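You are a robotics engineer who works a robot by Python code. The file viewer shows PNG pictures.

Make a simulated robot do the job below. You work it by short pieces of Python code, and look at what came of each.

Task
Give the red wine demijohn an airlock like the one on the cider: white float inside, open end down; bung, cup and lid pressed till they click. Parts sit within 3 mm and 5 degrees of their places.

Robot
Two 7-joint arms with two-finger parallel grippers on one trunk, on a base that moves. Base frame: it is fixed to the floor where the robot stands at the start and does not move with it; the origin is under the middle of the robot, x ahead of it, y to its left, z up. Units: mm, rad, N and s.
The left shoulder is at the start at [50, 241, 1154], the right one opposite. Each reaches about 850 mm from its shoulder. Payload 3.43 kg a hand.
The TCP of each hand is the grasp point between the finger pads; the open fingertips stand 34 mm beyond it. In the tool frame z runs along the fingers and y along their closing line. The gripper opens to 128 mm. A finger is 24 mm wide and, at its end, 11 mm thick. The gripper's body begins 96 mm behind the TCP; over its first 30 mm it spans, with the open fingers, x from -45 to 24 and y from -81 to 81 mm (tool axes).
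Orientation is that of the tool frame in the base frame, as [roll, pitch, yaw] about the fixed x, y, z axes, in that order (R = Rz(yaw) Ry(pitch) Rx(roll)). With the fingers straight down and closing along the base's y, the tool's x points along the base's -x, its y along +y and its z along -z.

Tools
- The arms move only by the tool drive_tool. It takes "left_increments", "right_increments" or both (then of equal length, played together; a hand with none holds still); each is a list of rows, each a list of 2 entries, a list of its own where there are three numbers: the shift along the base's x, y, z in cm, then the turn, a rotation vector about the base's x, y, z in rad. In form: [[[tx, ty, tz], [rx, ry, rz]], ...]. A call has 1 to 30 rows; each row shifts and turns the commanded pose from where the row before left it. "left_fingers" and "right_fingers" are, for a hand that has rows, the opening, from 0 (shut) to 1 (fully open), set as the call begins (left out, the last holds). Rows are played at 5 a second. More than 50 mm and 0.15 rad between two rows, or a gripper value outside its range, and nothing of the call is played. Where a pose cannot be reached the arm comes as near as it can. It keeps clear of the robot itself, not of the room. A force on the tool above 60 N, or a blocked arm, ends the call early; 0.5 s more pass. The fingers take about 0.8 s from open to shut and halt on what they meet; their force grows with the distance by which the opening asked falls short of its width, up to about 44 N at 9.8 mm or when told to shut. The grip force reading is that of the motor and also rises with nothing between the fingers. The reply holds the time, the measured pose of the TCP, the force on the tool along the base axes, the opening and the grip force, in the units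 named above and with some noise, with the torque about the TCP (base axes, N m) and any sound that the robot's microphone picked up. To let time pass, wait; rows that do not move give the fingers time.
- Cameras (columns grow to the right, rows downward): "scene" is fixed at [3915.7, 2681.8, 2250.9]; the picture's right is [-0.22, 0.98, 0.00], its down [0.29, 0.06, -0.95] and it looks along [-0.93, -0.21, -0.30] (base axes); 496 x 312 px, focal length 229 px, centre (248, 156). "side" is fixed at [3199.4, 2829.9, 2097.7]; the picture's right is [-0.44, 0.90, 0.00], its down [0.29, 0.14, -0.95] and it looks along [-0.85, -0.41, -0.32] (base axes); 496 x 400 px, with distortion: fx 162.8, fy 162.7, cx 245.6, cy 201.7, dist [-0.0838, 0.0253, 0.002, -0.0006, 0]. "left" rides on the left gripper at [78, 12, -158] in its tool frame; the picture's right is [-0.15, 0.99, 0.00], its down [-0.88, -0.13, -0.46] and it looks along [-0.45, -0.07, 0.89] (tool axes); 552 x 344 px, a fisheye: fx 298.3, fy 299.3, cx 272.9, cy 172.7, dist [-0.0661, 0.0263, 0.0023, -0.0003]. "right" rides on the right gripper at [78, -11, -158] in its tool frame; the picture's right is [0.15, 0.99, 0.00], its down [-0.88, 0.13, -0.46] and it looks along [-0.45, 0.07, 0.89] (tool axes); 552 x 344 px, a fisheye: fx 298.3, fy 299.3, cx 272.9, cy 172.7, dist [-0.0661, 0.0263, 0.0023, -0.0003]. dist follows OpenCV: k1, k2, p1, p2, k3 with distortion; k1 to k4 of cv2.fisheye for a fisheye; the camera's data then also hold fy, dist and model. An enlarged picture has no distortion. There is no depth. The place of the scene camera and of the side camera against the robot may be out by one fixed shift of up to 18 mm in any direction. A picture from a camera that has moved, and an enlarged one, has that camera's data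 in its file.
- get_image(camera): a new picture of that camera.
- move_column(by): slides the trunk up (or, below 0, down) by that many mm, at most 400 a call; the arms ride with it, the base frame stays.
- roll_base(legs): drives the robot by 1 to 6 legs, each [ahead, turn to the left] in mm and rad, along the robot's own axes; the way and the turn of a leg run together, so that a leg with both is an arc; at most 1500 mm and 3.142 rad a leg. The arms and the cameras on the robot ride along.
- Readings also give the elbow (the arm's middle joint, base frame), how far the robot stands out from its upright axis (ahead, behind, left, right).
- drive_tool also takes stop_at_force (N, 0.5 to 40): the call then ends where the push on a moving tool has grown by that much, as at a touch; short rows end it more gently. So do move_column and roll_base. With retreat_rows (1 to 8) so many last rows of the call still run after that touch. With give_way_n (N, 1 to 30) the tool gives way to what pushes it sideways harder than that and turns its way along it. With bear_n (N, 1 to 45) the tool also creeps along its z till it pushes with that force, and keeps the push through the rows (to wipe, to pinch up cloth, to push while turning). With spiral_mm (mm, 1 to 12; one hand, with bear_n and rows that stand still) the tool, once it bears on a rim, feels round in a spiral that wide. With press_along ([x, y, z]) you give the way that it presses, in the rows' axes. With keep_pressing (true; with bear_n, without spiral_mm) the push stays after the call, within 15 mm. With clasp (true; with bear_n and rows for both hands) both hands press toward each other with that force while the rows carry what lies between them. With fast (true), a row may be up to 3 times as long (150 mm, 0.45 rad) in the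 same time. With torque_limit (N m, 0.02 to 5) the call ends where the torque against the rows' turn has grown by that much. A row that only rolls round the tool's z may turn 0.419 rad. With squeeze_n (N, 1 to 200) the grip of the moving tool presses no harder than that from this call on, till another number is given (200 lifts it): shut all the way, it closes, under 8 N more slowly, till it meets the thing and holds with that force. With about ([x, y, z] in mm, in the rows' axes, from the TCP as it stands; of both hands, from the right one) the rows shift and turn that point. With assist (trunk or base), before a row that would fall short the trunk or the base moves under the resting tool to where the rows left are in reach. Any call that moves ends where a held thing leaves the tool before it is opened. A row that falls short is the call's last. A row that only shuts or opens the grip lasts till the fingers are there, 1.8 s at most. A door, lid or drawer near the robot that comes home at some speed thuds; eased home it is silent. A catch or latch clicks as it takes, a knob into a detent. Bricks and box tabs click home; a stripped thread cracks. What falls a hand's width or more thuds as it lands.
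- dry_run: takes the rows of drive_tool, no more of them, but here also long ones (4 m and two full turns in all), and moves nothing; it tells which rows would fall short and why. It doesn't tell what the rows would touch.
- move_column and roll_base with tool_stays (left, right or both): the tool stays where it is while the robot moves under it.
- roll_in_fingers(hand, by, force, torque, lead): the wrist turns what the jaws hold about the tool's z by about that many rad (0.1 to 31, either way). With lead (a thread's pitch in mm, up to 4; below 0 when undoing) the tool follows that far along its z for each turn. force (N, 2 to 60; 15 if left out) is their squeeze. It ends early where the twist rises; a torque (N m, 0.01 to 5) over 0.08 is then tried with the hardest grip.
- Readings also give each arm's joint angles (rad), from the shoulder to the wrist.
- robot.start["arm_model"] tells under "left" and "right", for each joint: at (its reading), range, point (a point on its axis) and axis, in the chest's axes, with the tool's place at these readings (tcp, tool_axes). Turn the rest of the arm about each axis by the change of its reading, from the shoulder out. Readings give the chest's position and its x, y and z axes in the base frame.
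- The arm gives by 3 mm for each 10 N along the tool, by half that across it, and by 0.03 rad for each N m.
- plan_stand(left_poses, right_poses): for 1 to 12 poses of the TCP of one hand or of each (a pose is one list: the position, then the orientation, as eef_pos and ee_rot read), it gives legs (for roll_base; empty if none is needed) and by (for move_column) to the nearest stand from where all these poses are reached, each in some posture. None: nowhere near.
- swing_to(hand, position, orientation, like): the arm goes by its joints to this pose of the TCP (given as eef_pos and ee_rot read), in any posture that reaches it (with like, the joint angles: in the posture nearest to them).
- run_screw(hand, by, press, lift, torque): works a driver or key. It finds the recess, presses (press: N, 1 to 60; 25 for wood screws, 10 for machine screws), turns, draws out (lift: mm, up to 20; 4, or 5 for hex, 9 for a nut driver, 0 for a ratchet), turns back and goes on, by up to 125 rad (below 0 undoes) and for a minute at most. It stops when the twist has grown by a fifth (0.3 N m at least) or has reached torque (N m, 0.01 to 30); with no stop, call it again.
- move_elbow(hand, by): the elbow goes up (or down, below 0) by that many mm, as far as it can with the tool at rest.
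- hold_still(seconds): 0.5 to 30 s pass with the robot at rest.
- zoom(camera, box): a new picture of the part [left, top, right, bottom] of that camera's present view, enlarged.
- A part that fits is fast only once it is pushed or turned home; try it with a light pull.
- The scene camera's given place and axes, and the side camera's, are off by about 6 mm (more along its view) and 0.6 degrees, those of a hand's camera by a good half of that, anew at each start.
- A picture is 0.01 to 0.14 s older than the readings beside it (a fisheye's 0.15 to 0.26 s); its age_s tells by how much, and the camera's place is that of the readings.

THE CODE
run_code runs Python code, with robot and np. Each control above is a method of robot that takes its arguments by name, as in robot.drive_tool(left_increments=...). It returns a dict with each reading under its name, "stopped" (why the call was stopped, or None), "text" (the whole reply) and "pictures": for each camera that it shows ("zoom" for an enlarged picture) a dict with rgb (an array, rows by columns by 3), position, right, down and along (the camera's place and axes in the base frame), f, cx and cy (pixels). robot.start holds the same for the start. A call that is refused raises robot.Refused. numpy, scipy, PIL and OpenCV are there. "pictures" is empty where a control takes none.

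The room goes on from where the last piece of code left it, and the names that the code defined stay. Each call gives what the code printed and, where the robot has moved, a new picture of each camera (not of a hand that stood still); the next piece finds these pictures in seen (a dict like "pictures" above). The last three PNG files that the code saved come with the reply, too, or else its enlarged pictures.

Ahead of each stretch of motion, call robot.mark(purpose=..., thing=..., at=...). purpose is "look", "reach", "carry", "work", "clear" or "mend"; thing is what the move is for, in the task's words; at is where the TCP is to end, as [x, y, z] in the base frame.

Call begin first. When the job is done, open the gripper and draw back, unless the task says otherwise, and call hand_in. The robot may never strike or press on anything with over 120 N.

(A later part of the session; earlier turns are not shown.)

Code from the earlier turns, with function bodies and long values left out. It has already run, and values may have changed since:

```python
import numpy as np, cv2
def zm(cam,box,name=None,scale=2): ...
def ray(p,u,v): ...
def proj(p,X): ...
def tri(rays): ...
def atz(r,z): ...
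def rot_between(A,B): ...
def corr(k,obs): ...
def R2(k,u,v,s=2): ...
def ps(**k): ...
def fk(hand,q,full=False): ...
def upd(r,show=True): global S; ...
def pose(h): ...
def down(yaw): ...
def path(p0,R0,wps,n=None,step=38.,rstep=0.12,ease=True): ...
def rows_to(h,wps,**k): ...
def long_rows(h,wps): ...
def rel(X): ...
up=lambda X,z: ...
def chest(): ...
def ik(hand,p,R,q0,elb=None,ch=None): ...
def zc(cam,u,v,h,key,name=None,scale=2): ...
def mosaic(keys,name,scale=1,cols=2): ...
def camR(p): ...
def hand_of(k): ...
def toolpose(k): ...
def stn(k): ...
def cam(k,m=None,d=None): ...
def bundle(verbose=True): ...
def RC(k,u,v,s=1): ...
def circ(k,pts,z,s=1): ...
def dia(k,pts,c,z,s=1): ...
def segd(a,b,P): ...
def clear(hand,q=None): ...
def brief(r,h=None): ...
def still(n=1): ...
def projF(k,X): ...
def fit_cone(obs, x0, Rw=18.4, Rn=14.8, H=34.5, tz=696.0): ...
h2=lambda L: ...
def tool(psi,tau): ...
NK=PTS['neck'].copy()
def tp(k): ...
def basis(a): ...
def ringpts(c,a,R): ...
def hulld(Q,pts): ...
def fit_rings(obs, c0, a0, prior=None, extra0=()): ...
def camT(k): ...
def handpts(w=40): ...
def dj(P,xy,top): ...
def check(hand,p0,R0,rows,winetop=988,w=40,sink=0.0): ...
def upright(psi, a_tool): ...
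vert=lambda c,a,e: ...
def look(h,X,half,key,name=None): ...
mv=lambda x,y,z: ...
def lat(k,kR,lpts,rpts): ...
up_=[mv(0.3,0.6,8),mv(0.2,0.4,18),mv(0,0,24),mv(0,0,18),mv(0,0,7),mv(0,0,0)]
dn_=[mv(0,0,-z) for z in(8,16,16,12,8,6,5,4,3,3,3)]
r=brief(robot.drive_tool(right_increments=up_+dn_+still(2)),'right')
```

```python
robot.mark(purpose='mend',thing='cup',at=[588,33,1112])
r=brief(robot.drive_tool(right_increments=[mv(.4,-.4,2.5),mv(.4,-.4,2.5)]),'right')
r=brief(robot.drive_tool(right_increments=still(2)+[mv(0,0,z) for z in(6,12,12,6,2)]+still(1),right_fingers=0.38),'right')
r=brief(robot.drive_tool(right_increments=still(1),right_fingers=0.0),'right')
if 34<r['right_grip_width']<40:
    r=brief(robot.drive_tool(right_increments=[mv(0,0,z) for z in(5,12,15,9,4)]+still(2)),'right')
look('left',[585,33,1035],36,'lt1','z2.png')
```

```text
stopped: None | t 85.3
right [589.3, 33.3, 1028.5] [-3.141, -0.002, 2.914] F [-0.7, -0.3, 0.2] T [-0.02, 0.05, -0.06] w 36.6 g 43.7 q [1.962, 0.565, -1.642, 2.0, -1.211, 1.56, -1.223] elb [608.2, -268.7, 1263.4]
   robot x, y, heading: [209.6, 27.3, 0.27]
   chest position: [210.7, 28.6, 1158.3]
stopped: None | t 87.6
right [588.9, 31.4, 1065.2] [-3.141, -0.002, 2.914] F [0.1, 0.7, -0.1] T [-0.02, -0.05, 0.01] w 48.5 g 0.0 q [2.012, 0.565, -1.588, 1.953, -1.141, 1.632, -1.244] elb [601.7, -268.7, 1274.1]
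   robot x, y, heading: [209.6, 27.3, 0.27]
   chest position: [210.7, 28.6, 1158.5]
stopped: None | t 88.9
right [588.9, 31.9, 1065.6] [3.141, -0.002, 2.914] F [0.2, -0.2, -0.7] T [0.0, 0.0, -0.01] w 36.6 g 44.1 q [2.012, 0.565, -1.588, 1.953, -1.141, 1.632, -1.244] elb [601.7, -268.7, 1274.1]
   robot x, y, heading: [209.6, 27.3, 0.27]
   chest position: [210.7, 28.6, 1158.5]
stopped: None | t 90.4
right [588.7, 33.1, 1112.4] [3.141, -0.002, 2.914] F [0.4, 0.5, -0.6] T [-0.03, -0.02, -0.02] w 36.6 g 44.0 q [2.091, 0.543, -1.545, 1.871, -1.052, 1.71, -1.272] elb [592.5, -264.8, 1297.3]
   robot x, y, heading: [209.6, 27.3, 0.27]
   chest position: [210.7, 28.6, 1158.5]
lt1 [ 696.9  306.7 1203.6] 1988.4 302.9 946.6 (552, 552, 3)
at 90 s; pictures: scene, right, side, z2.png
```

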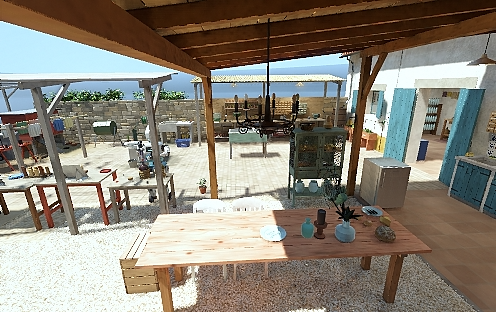

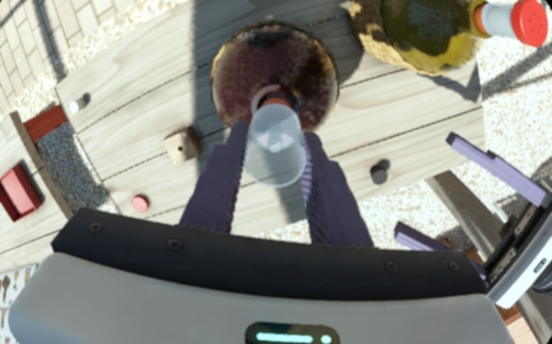

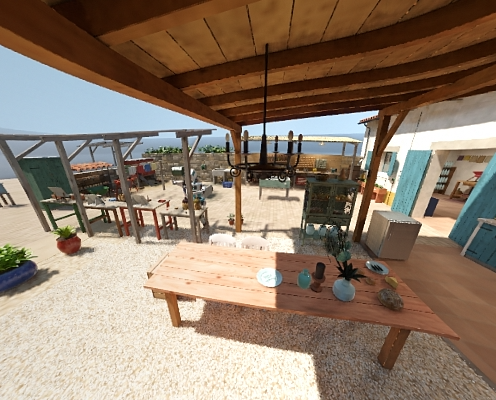

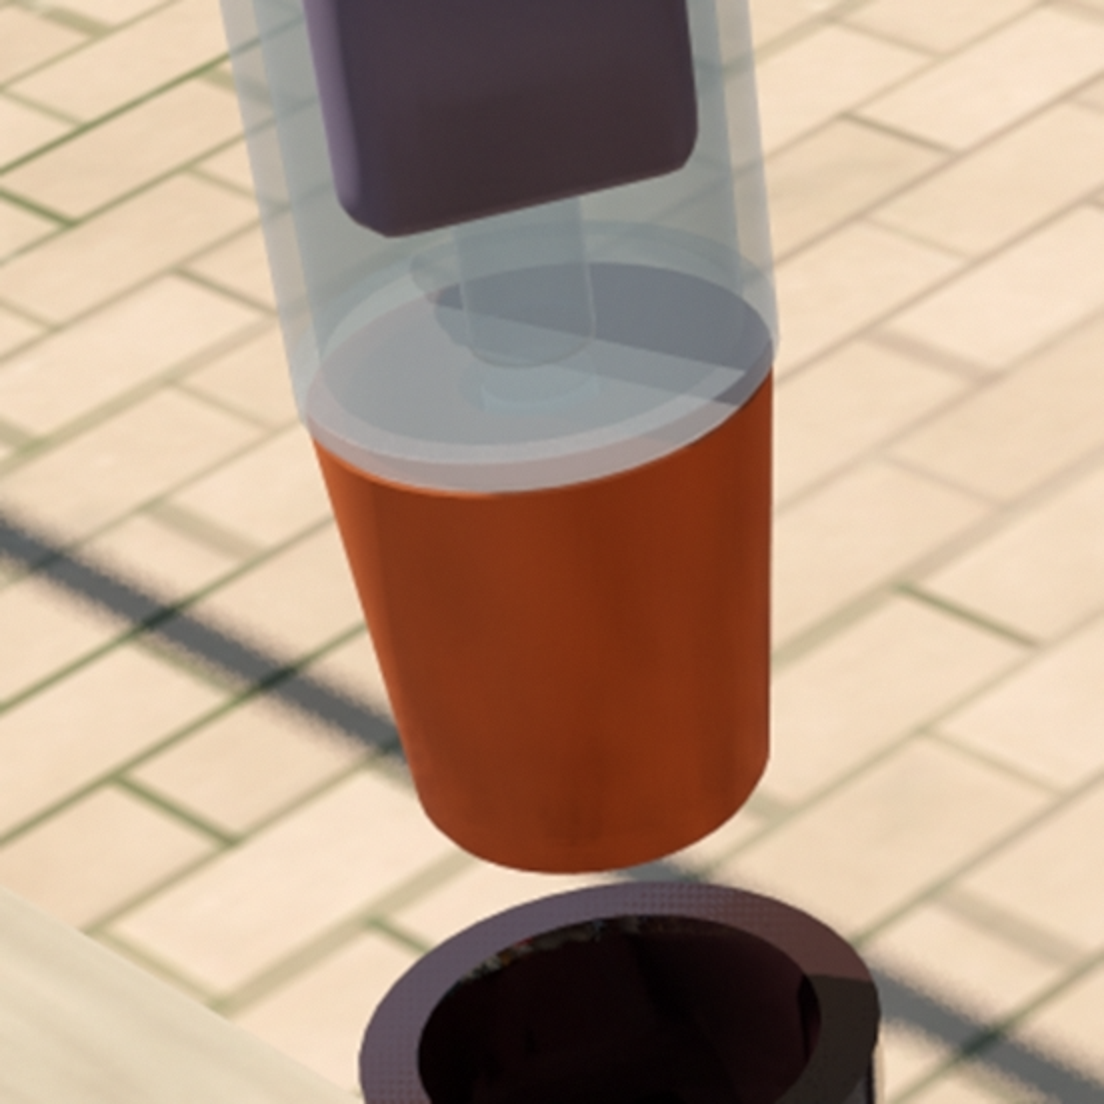

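```python
CL=cam('lt1')
sl=h2([(318,455),(360,600),(418,795),(450,843),(560,874),(660,860),(735,818),(768,765),(772,560),(774,380)])
tl=h2([(380,484),(470,496)])
bq,aq,_,res,sd=fit_rings([(CL,[(0,18.4),(35.4,15)],sl),(CL,[(0,18.4)],tl)],[585,33,1049],[0,0,-1],prior=lambda c,a,e:[a[0]/.005,a[1]/.005,(c[1]-33)/.7])
print(bq,aq,res,sd)
p0,R0=tp('lt1'); Rl=upright(1.15,np.array([-np.sin(1.2),0,np.cos(1.2)]))
G=bq+17.5*aq; tgt=G-Rl.apply([0,0,27]); print(tgt,(Rl*R0.inv()).as_rotvec())
rows=path(p0,R0,[(tgt-Rl.apply([0,0,50]),Rl),(tgt,Rl)],step=30)
dr=robot.dry_run(left_increments=rows)['text']; print(dr)
if 'every row' in dr:
    robot.mark(purpose='mend',thing='orange bung',at=list(map(float,tgt)))
    r=brief(robot.drive_tool(left_increments=rows+still(2),left_fingers=0.45)); print(clear('left'))
    zc('left',275,150,55,'lu1','z1.png')
    look('right',G,50,'ru1','z2.png')
```

```text
[ 584.33   33.33 1050.66] [ 0.  0. -1.] [ 0.22  0.37 -0.16 -0.64  0.26  1.08  0.13 -0.63  0.08  0.31  0.45 -1.19  0.36  0.41  0.47] [0.26 0.58 0.41 0.   0.  ]
[ 594.64   56.33 1042.94] [-0.   -0.02 -0.  ]
every row is in reach
stopped: None | t 92.5
left [594.9, 54.9, 1042.9] [-3.14, -1.197, -1.993] F [-0.2, 0.2, 0.4] T [0.02, 0.0, 0.0] w 57.8 g 0.1 q [1.391, 0.368, -1.395, 1.401, -0.597, 1.306, -1.375] elb [449.7, 443.3, 1106.1]
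right [588.9, 33.1, 1112.3] [3.141, -0.002, 2.914] F [1.2, 0.1, -0.4] T [0.01, -0.02, -0.02] w 36.5 g 43.6 q [2.093, 0.543, -1.545, 1.869, -1.052, 1.712, -1.272] elb [592.5, -264.8, 1297.3]
   robot x, y, heading: [209.6, 27.3, 0.27]
   chest position: [210.7, 28.6, 1157.8]
{'cider': [161, 118, 198], 'wine': [419, 249, 22]}
lu1 [ 633.   168.3 1172.5] 1436.1 264.7 391.3 (552, 552, 3)
ru1 [ 509.6   38.  1270.2] 1555.6 269.1 549.7 (552, 552, 3)
at 93 s; pictures: scene, left, side, z1.png, z2.png
```

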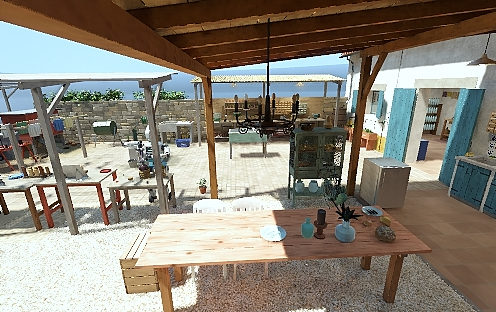

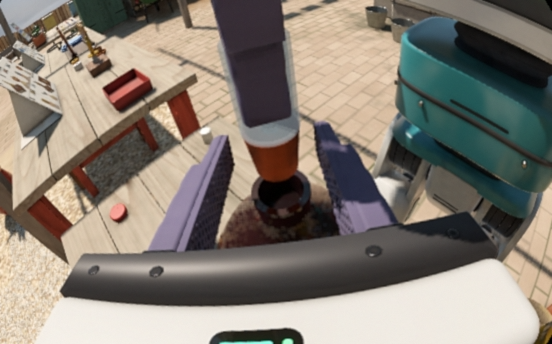

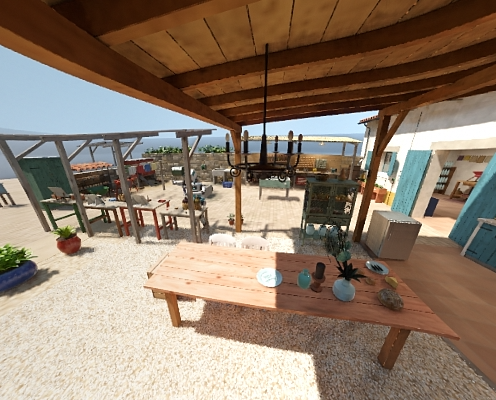

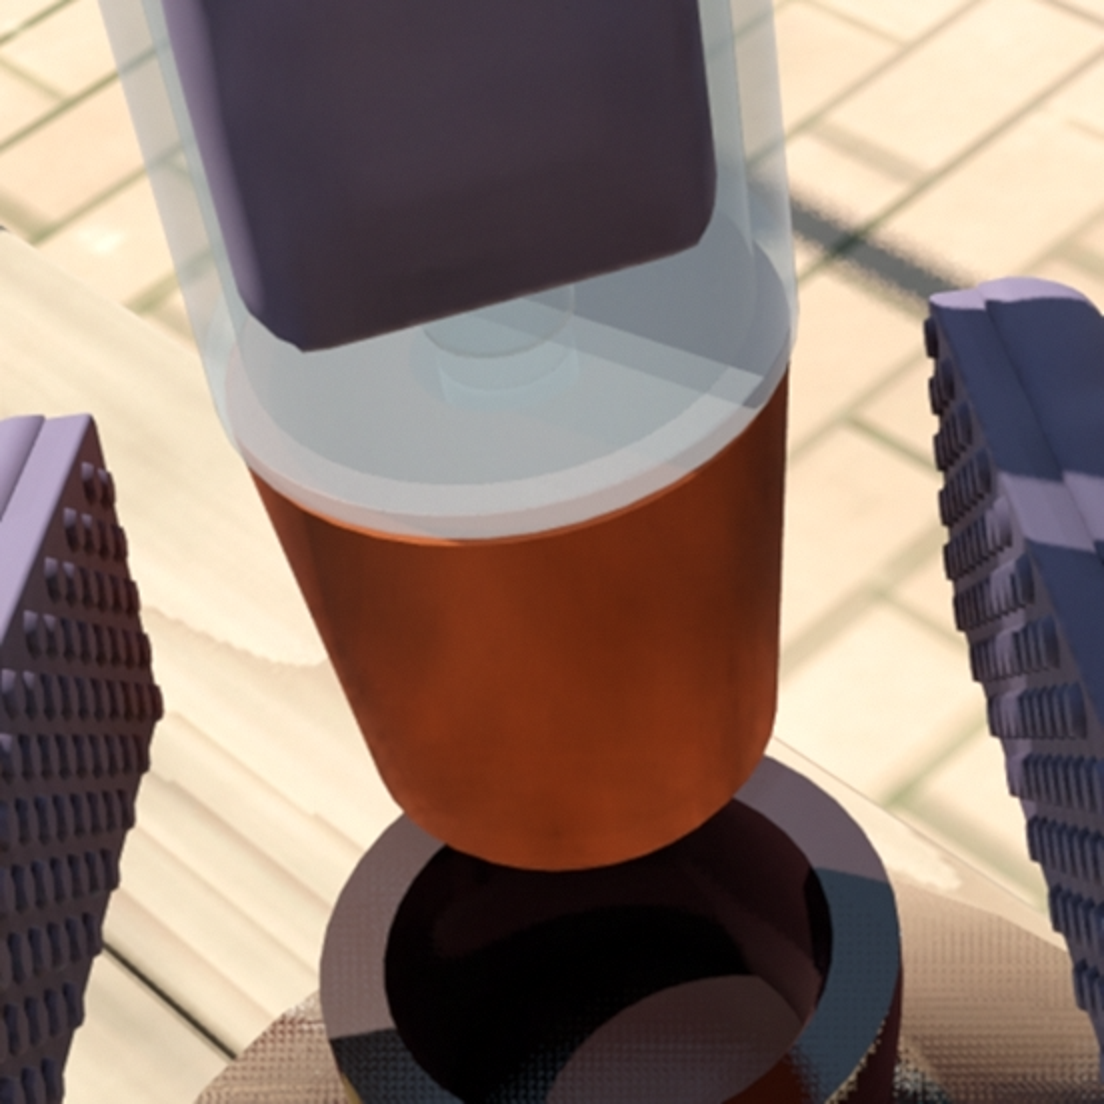

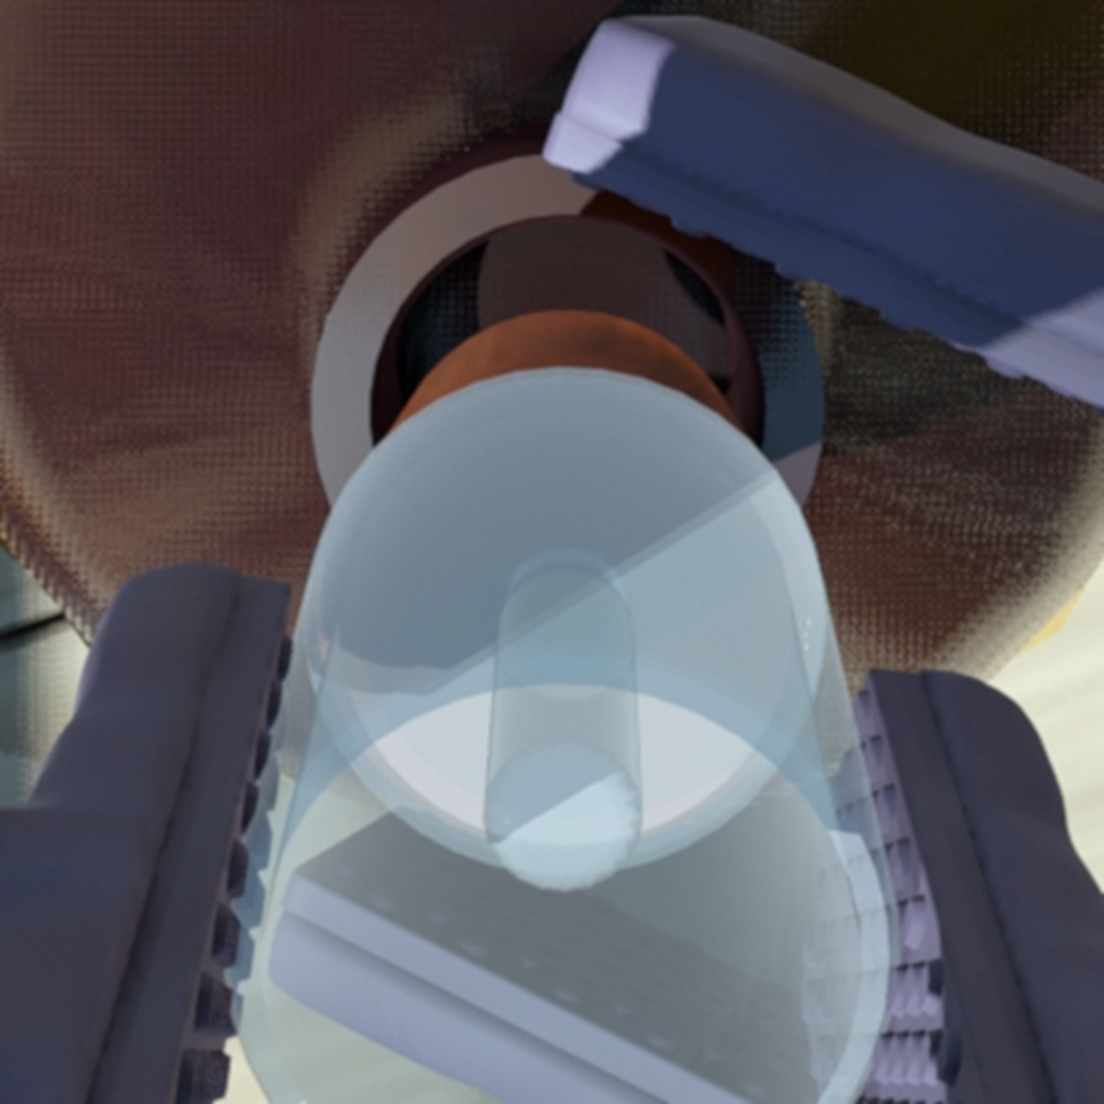

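```python
C=camT('lu1'); Rt=cam('lu1')['Rt']; vt=Rt.T@[0,0,-1.]
sl=h2([(255,480),(320,630),(385,785),(440,840),(560,871),(660,850),(735,797),(775,725),(783,550),(789,375)])
tl=h2([(330,522),(450,546),(560,532)])
bt,at_,_,res,sd=fit_rings([(C,[(0,18.4),(35.4,15)],sl),(C,[(0,18.4)],tl)],[16,0,21],vt,prior=lambda c,a,e:(a-vt)/.006)
print(bt,at_,res,sd)
for x_ in(12,0,-12):
    s=(x_-bt[0])/at_[0]; print('x',x_,'depth',round(s,1),bt+s*at_)
```

```text
[16.98  0.76 19.9 ] [-0.93  0.    0.36] [-0.02 -0.36  0.34 -0.77  0.34  0.64 -0.43 -0.28  0.08  0.25  0.53  0.4  -0.85  0.02  0.23  0.04] [0.37 0.08 0.76 0.   0.  ]
x 12 depth 5.3 [12.    0.77 21.85]
x 0 depth 18.2 [ 0.    0.8  26.53]
x -12 depth 31.1 [-12.     0.83  31.21]
at 93 s; pictures: none, as the robot has not moved
```

```python
dy=Rt@[0,0.8,0]
r=brief(robot.drive_tool(left_increments=[mv(*dy)]+still(4),left_fingers=0.0))
if 30<r['left_grip_width']<36.3:
    robot.mark(purpose='mend',thing='cup',at=[589,33,1162])
    r=brief(robot.drive_tool(right_increments=[mv(0,0,3)]*15+still(1),stop_at_force=40))
zc('left',275,130,70,'lu2','z1.png')
```

```text
stopped: None | t 94.1
left [595.2, 56.3, 1043.6] [-3.138, -1.197, -1.993] F [-0.6, 0.6, 0.1] T [-0.03, 0.02, -0.01] w 33.4 g 44.4 q [1.391, 0.374, -1.393, 1.408, -0.597, 1.304, -1.372] elb [452.6, 443.4, 1108.8]
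right [588.9, 33.0, 1112.2] [3.141, -0.002, 2.914] F [-0.3, -0.3, -0.6] T [-0.01, 0.0, -0.02] w 36.5 g 43.1 q [2.093, 0.543, -1.545, 1.869, -1.052, 1.712, -1.272] elb [593.5, -267.2, 1296.2]
   robot x, y, heading: [209.6, 27.3, 0.27]
   chest position: [210.7, 28.6, 1157.8]
stopped: None | t 97.5
left [594.9, 55.9, 1043.3] [-3.14, -1.197, -1.993] F [0.0, 0.1, 0.8] T [0.0, 0.01, 0.01] w 33.4 g 44.0 q [1.391, 0.374, -1.393, 1.41, -0.597, 1.302, -1.372] elb [449.6, 446.0, 1107.0]
right [589.3, 32.2, 1158.5] [3.141, -0.002, 2.914] F [0.2, 0.3, -0.8] T [-0.02, 0.0, 0.01] w 36.5 g 43.1 q [2.149, 0.511, -1.492, 1.761, -0.993, 1.806, -1.302] elb [585.7, -259.9, 1313.7]
   robot x, y, heading: [209.6, 27.3, 0.27]
   chest position: [210.7, 28.6, 1157.8]
   heard: pop
lu2 [ 632.2  168.5 1172.7] 1081.8 267.2 446.8 (552, 552, 3)
at 98 s; pictures: scene, right, left, side, z1.png
```

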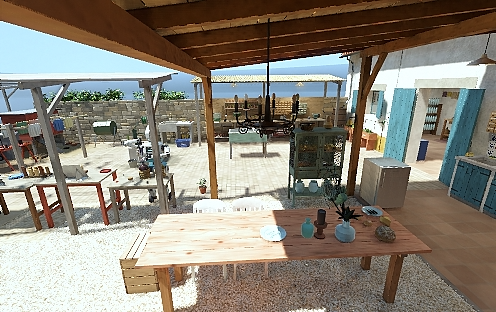

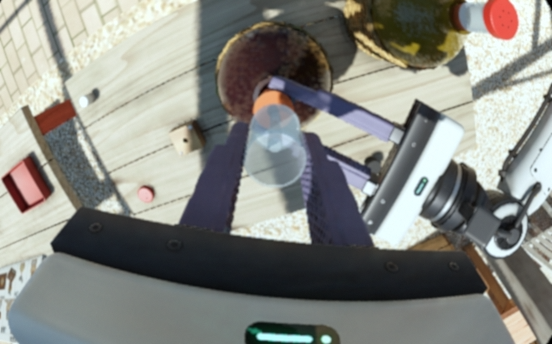

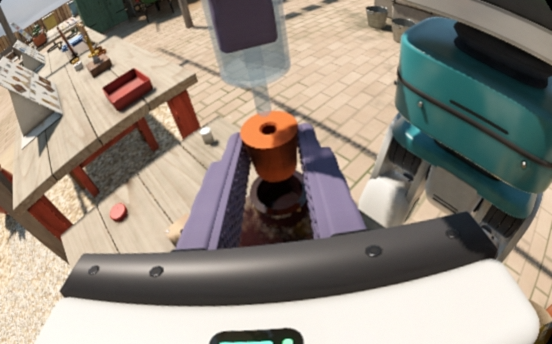

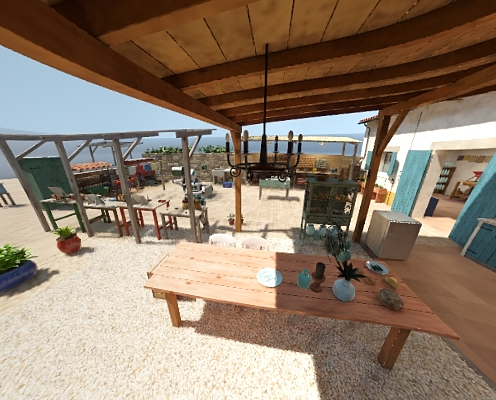

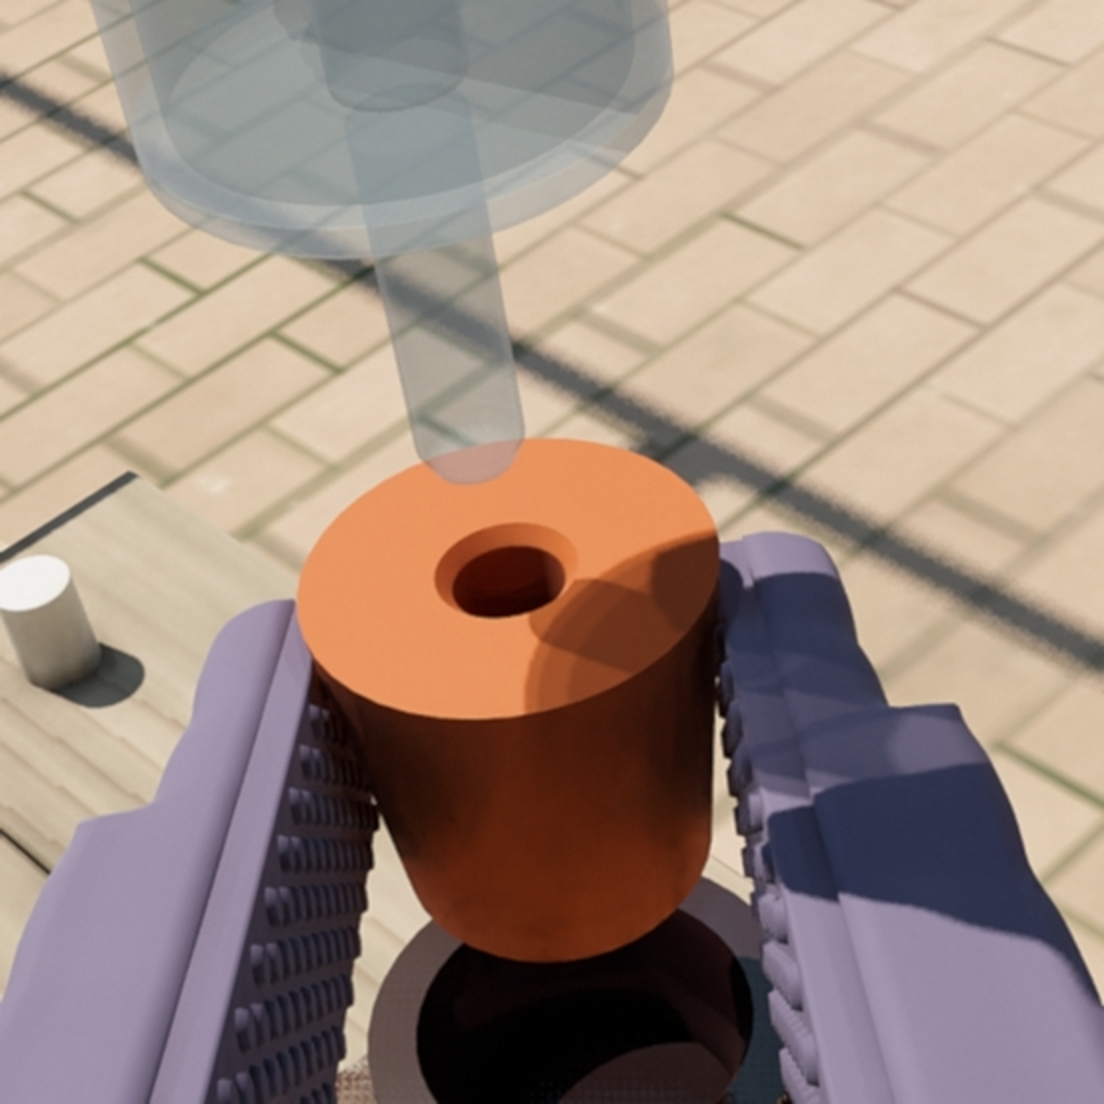

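```python
zc('left',277,172,55,'lu3','z1.png')
```

```text
lu3 [ 632.2  168.5 1172.7] 1456.8 254.6 279.4 (552, 552, 3)
at 98 s; pictures: z1.png
```

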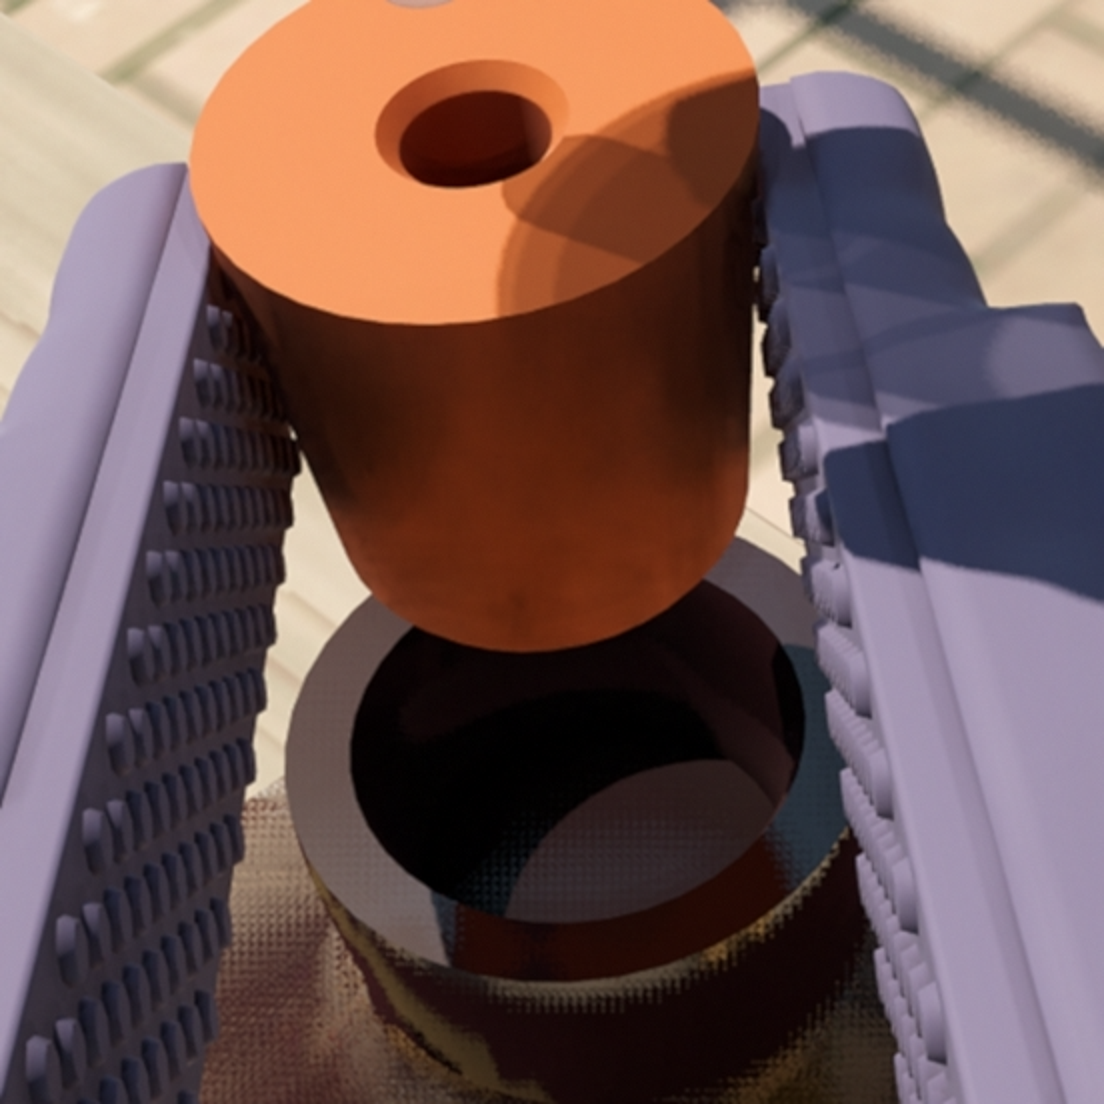

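```python
C=cam('lu3')
nin=h2([(412,626),(365,690),(350,760),(380,840),(450,898),(560,922),(680,897),(770,828),(805,720),(775,640),(706,580)])
nout=h2([(372,596),(310,675),(286,770),(310,865),(400,950),(540,982),(700,957),(830,850),(740,536)])
nc,na,_,res,sd=fit_rings([(C,[(0,18.27)],nin),(C,[(0,23.55)],nout)],NK,[0,0,-1],prior=vert); print('neck',nc,res,sd)
facep=h2([(300,5),(220,85),(189,165),(215,245),(300,304),(420,325),(560,302),(680,240),(745,165),(759,90),(712,3)])
silp=h2([(310,470),(355,570),(420,628),(530,653),(640,626),(715,570),(746,500),(751,330)])
b2,a2,_,res,sd=fit_rings([(C,[(0,18.4)],facep),(C,[(0,18.4),(35.4,15)],silp)],[585,33,1050],[0,0,-1]); print('bung',b2,a2,res,sd)
bot=b2+35.4*a2; corner=C['t']+C['Rt']@[-12,0,34]
print('bottom-neck',bot-nc,'finger corner over rim',corner[2]-nc[2],'bung in tool',C['Rt'].T@(b2-C['t']))
d=nc-bot; dz=-(corner[2]-nc[2]-1.8)
if np.linalg.norm(d[:2])<4 and -36<dz<-20:
    robot.mark(purpose='mend',thing='orange bung',at=list(map(float,C['t']+[d[0],d[1],dz])))
    r=brief(robot.drive_tool(left_increments=[mv(d[0]*.5,d[1]*.5,dz*.15),mv(d[0]*.5,d[1]*.5,dz*.3),mv(0,0,dz*.3),mv(0,0,dz*.17),mv(0,0,dz*.08)]+still(2)),'left')
    zc('left',277,172,55,'lu4','z1.png')
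```

```text
neck [585.61  33.48 988.51] [ 0.8   0.32  0.04 -1.6  -1.26 -0.87  0.23  0.73 -0.63 -1.64  0.37 -0.27 -0.69 -0.39  1.01  1.61 -0.48  1.86 -0.75  1.08 -0.08 -0.29] [0.1  0.28 0.39 0.   0.  ]
bung [ 584.3    32.56 1050.54] [-0.  0. -1.] [ 0.48 -1.57  0.34  0.93  0.37 -0.14 -0.88 -0.24  0.88  0.49  0.49  0.36 -0.09 -1.07  0.35  0.2   0.47 -0.77 -0.96] [0.1  0.25 0.26 0.   0.  ]
bottom-neck [-1.42 -0.88 26.64] finger corner over rim 30.607965183120314 bung in tool [16.44 -0.2  20.44]
stopped: None | t 99.0
left [595.2, 55.7, 1015.8] [-3.14, -1.197, -1.993] F [-1.0, 0.1, -0.1] T [-0.01, -0.01, 0.03] w 33.4 g 43.7 q [1.342, 0.368, -1.408, 1.391, -0.625, 1.297, -1.417] elb [446.0, 440.0, 1094.7]
   robot x, y, heading: [209.6, 27.3, 0.27]
   chest position: [210.7, 28.6, 1157.8]
lu4 [ 634.2  170.  1144.9] 1456.8 254.6 279.4 (552, 552, 3)
at 99 s; pictures: scene, left, side, z1.png
```

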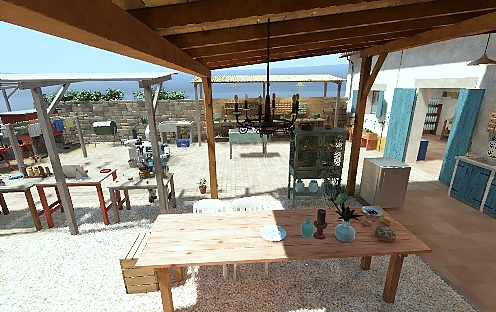

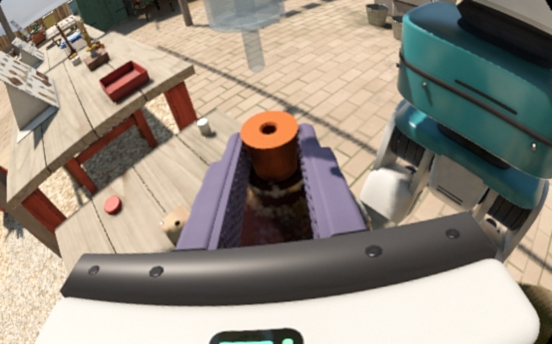

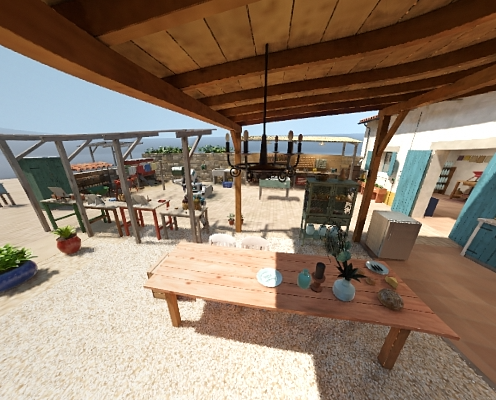

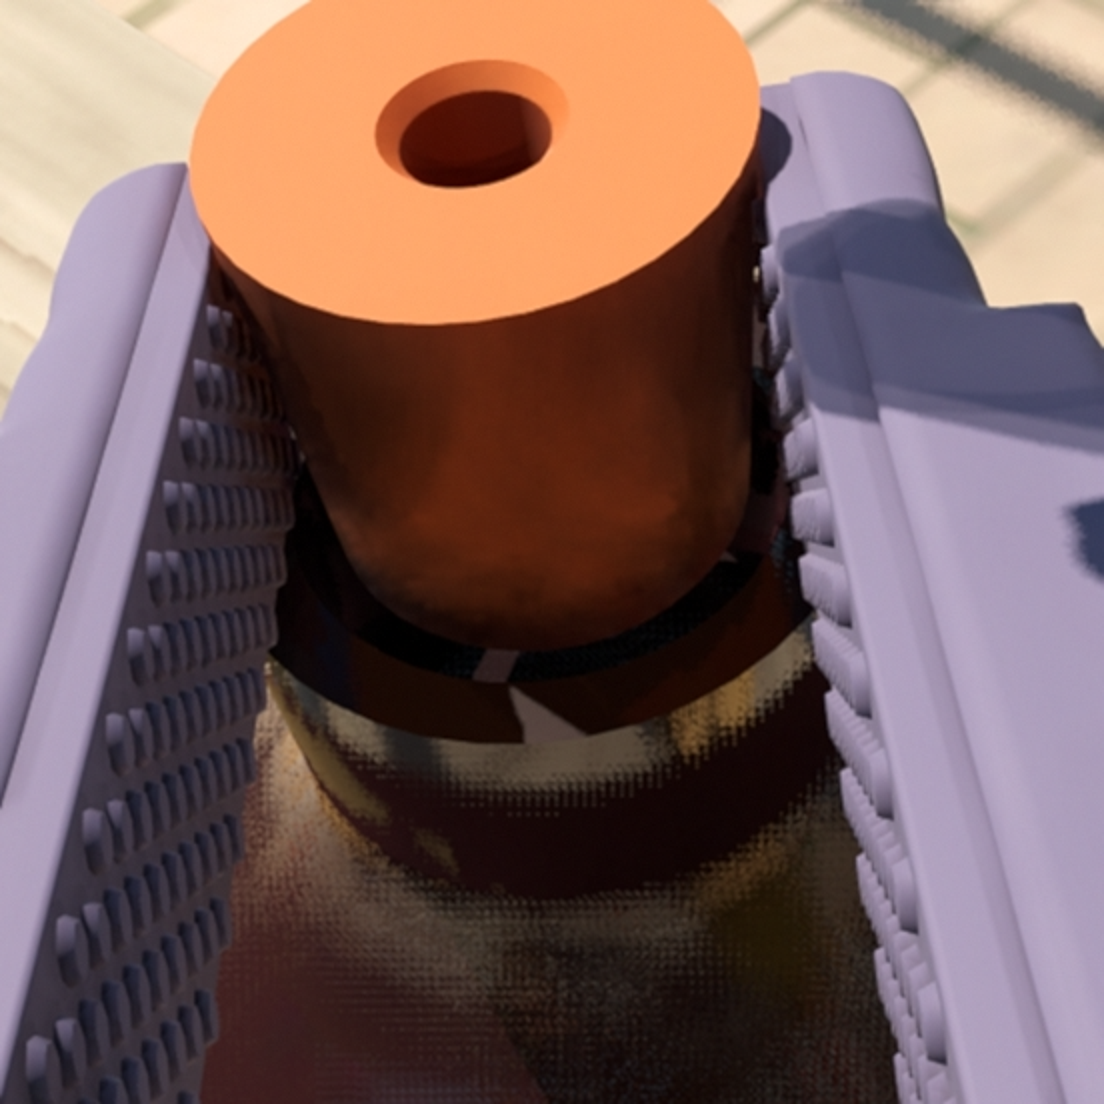

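```python
r=brief(robot.drive_tool(left_increments=still(5),left_fingers=0.315),'left')
zc('left',277,172,55,'lu5','z1.png')
```

```text
stopped: None | t 100.4
left [595.3, 55.7, 1015.7] [-3.14, -1.197, -1.993] F [0.6, -0.2, 0.5] T [0.0, -0.01, 0.03] w 40.5 g 0.0 q [1.342, 0.368, -1.408, 1.389, -0.625, 1.297, -1.419] elb [446.0, 440.0, 1094.7]
   robot x, y, heading: [209.6, 27.3, 0.27]
   chest position: [210.7, 28.6, 1157.8]
lu5 [ 634.2  169.9 1144.8] 1456.8 254.6 279.4 (552, 552, 3)
at 100 s; pictures: scene, left, side, z1.png
```

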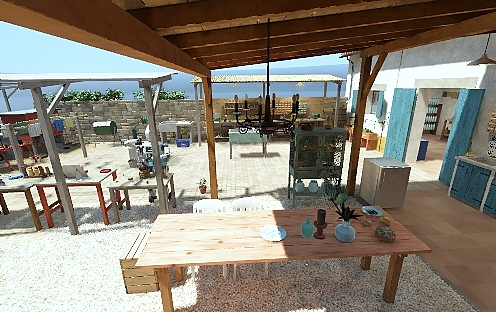

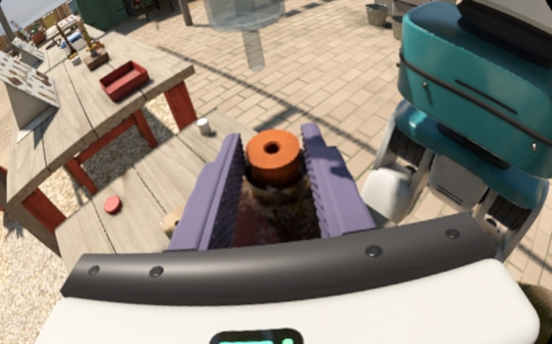

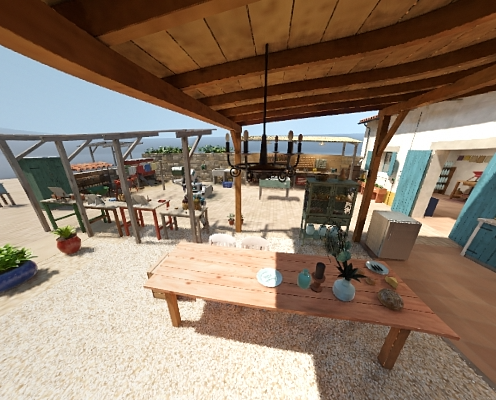

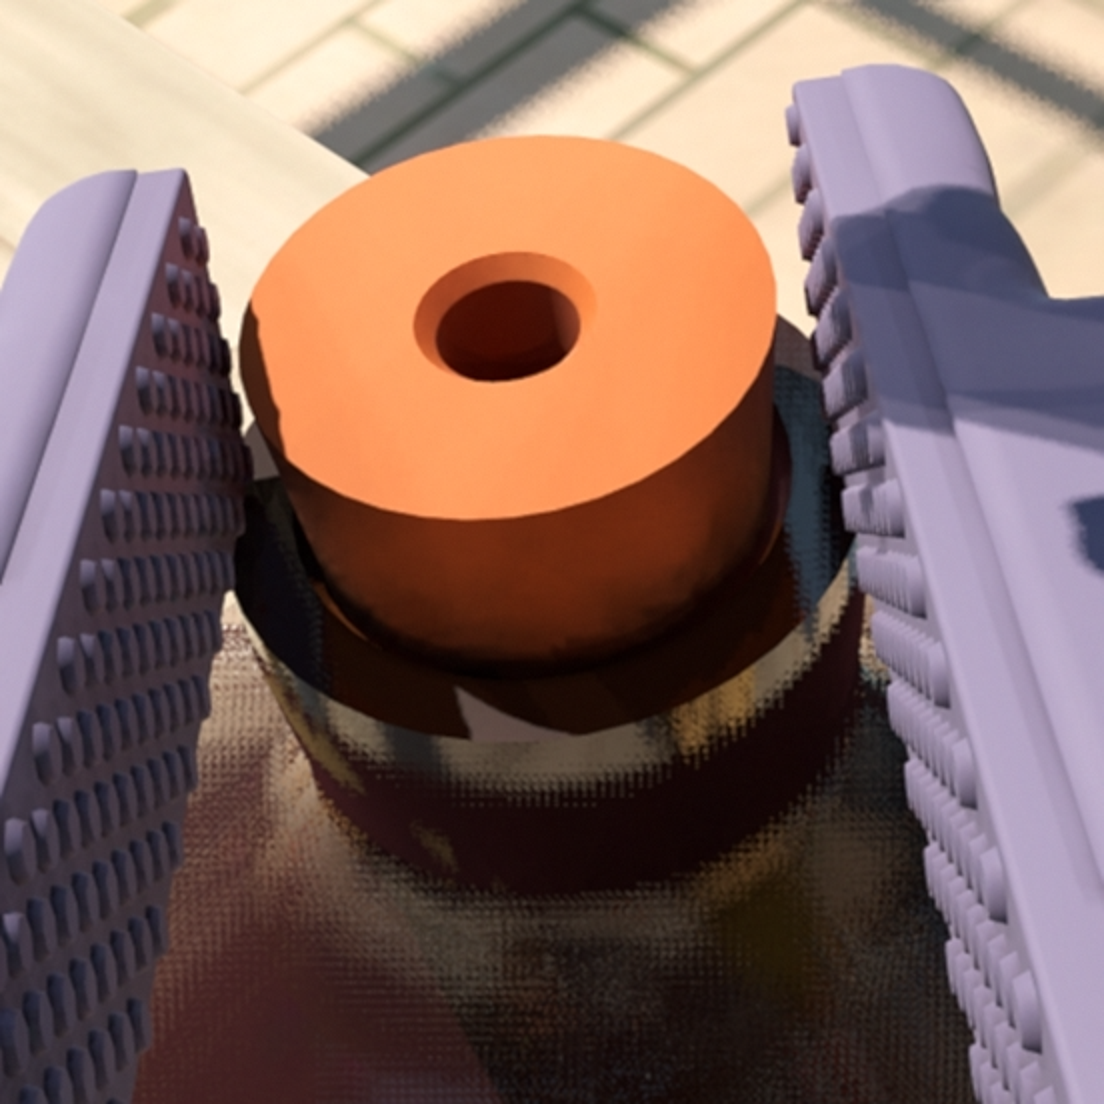

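```python
r=brief(robot.drive_tool(left_increments=still(1),left_fingers=0.0),'left')
robot.mark(purpose='work',thing='orange bung',at=[595,56,1014])
r=brief(robot.drive_tool(left_increments=[mv(0,0,-1)]*5+still(2)),'left')
zc('left',277,172,55,'lu6','z1.png')
```

```text
stopped: None | t 101.2
left [595.3, 55.7, 1015.7] [-3.14, -1.197, -1.993] F [0.1, 1.0, -0.7] T [-0.01, -0.01, -0.04] w 34.8 g 44.0 q [1.342, 0.368, -1.408, 1.389, -0.625, 1.297, -1.419] elb [446.0, 440.0, 1094.7]
   robot x, y, heading: [209.6, 27.3, 0.27]
   chest position: [210.7, 28.6, 1157.8]
stopped: None | t 102.7
left [595.5, 53.8, 1014.1] [3.141, -1.203, -1.991] F [-0.4, 0.3, 6.6] T [-0.02, 0.13, 0.01] w 34.8 g 43.9 q [1.337, 0.367, -1.407, 1.388, -0.623, 1.297, -1.422] elb [447.0, 442.6, 1093.6]
   robot x, y, heading: [209.6, 27.3, 0.27]
   chest position: [210.4, 28.6, 1157.8]
   heard: snap
lu6 [ 632.8  169.8 1142.4] 1456.8 254.6 279.4 (552, 552, 3)
at 103 s; pictures: scene, left, side, z1.png
```

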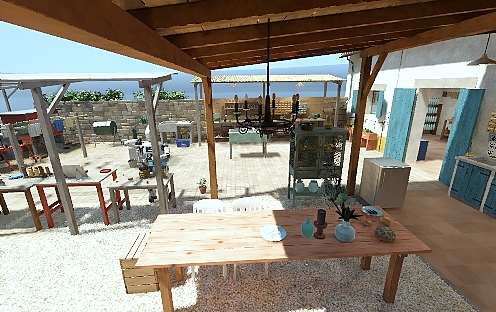

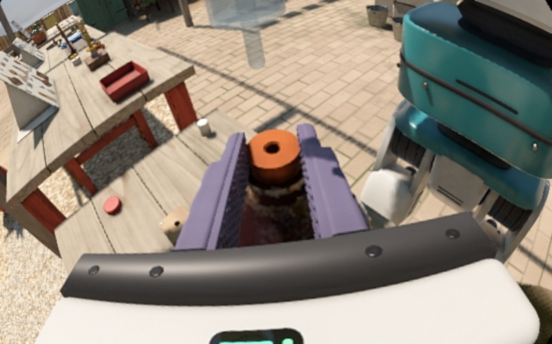

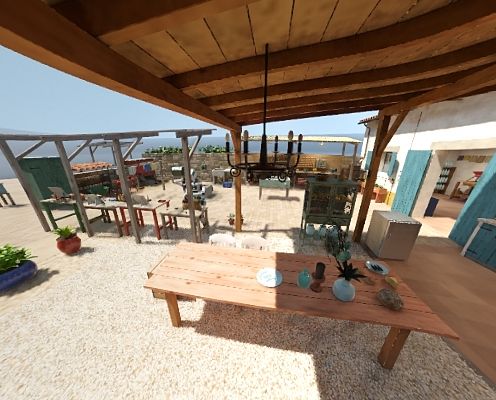

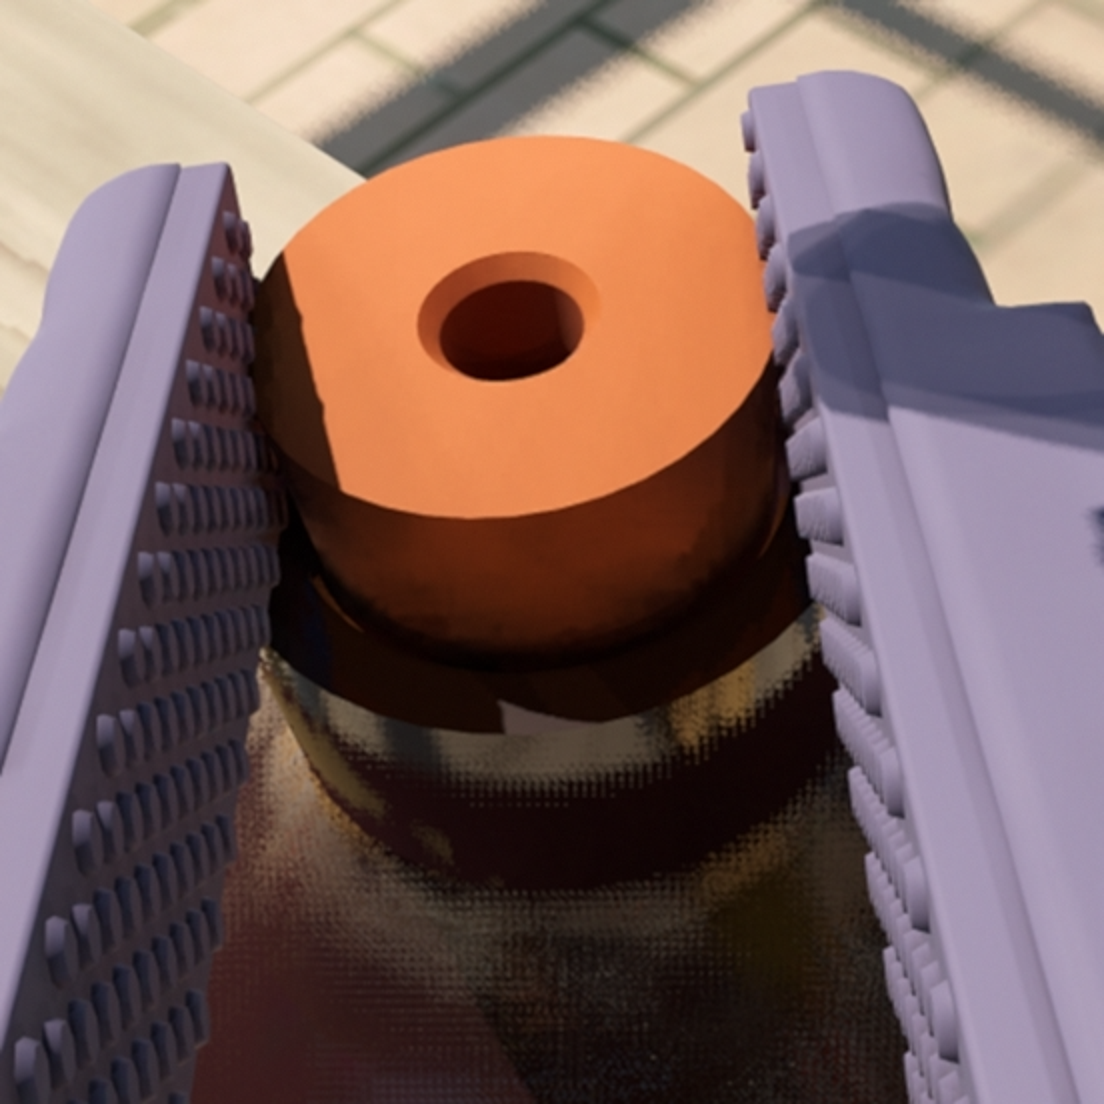

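```python
p0,R0=pose('left'); back=p0-R0.apply([0,0,165])
robot.mark(purpose='clear',thing='orange bung',at=list(map(float,back)))
r=brief(robot.drive_tool(left_increments=[mv(0,0,2),mv(0,0,1.5),mv(0,0,0)]+path(p0,R0,[(back,R0)])+still(1),left_fingers=0.7),'left')
robot.mark(purpose='carry',thing='cup',at=[589,33,1103])
r=brief(robot.drive_tool(right_increments=[mv(0,0,-z) for z in(8,17,17,9,4)]+still(2)),'right')
look('right',[585,33,1010],25,'rv1','z1.png')
look('left',[585,33,1015],25,'lv1','z2.png')
```

```text
stopped: None | t 105.1
left [657.4, 197.8, 1073.6] [3.141, -1.198, -1.991] F [1.0, -0.6, -1.1] T [-0.01, -0.02, 0.01] w 89.6 g 0.1 q [1.473, 0.382, -1.34, 0.904, -0.555, 1.782, -1.552] elb [450.2, 447.0, 1135.4]
   robot x, y, heading: [209.6, 27.3, 0.27]
   chest position: [210.8, 28.3, 1160.3]
stopped: None | t 106.6
right [590.0, 32.6, 1102.3] [3.141, -0.002, 2.914] F [-1.0, 0.3, -0.4] T [0.0, 0.01, 0.01] w 36.5 g 43.4 q [2.072, 0.548, -1.553, 1.888, -1.073, 1.691, -1.269] elb [594.5, -263.6, 1291.3]
   robot x, y, heading: [209.6, 27.3, 0.27]
   chest position: [210.2, 28.3, 1158.9]
rv1 [ 510.9   37.1 1260.5] 2059.2 268.8 664.1 (552, 552, 3)
lv1 [ 694.2  311.2 1204.8] 2059.2 300.1 868.0 (552, 552, 3)
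at 107 s; pictures: scene, right, left, side, z1.png, z2.png
```

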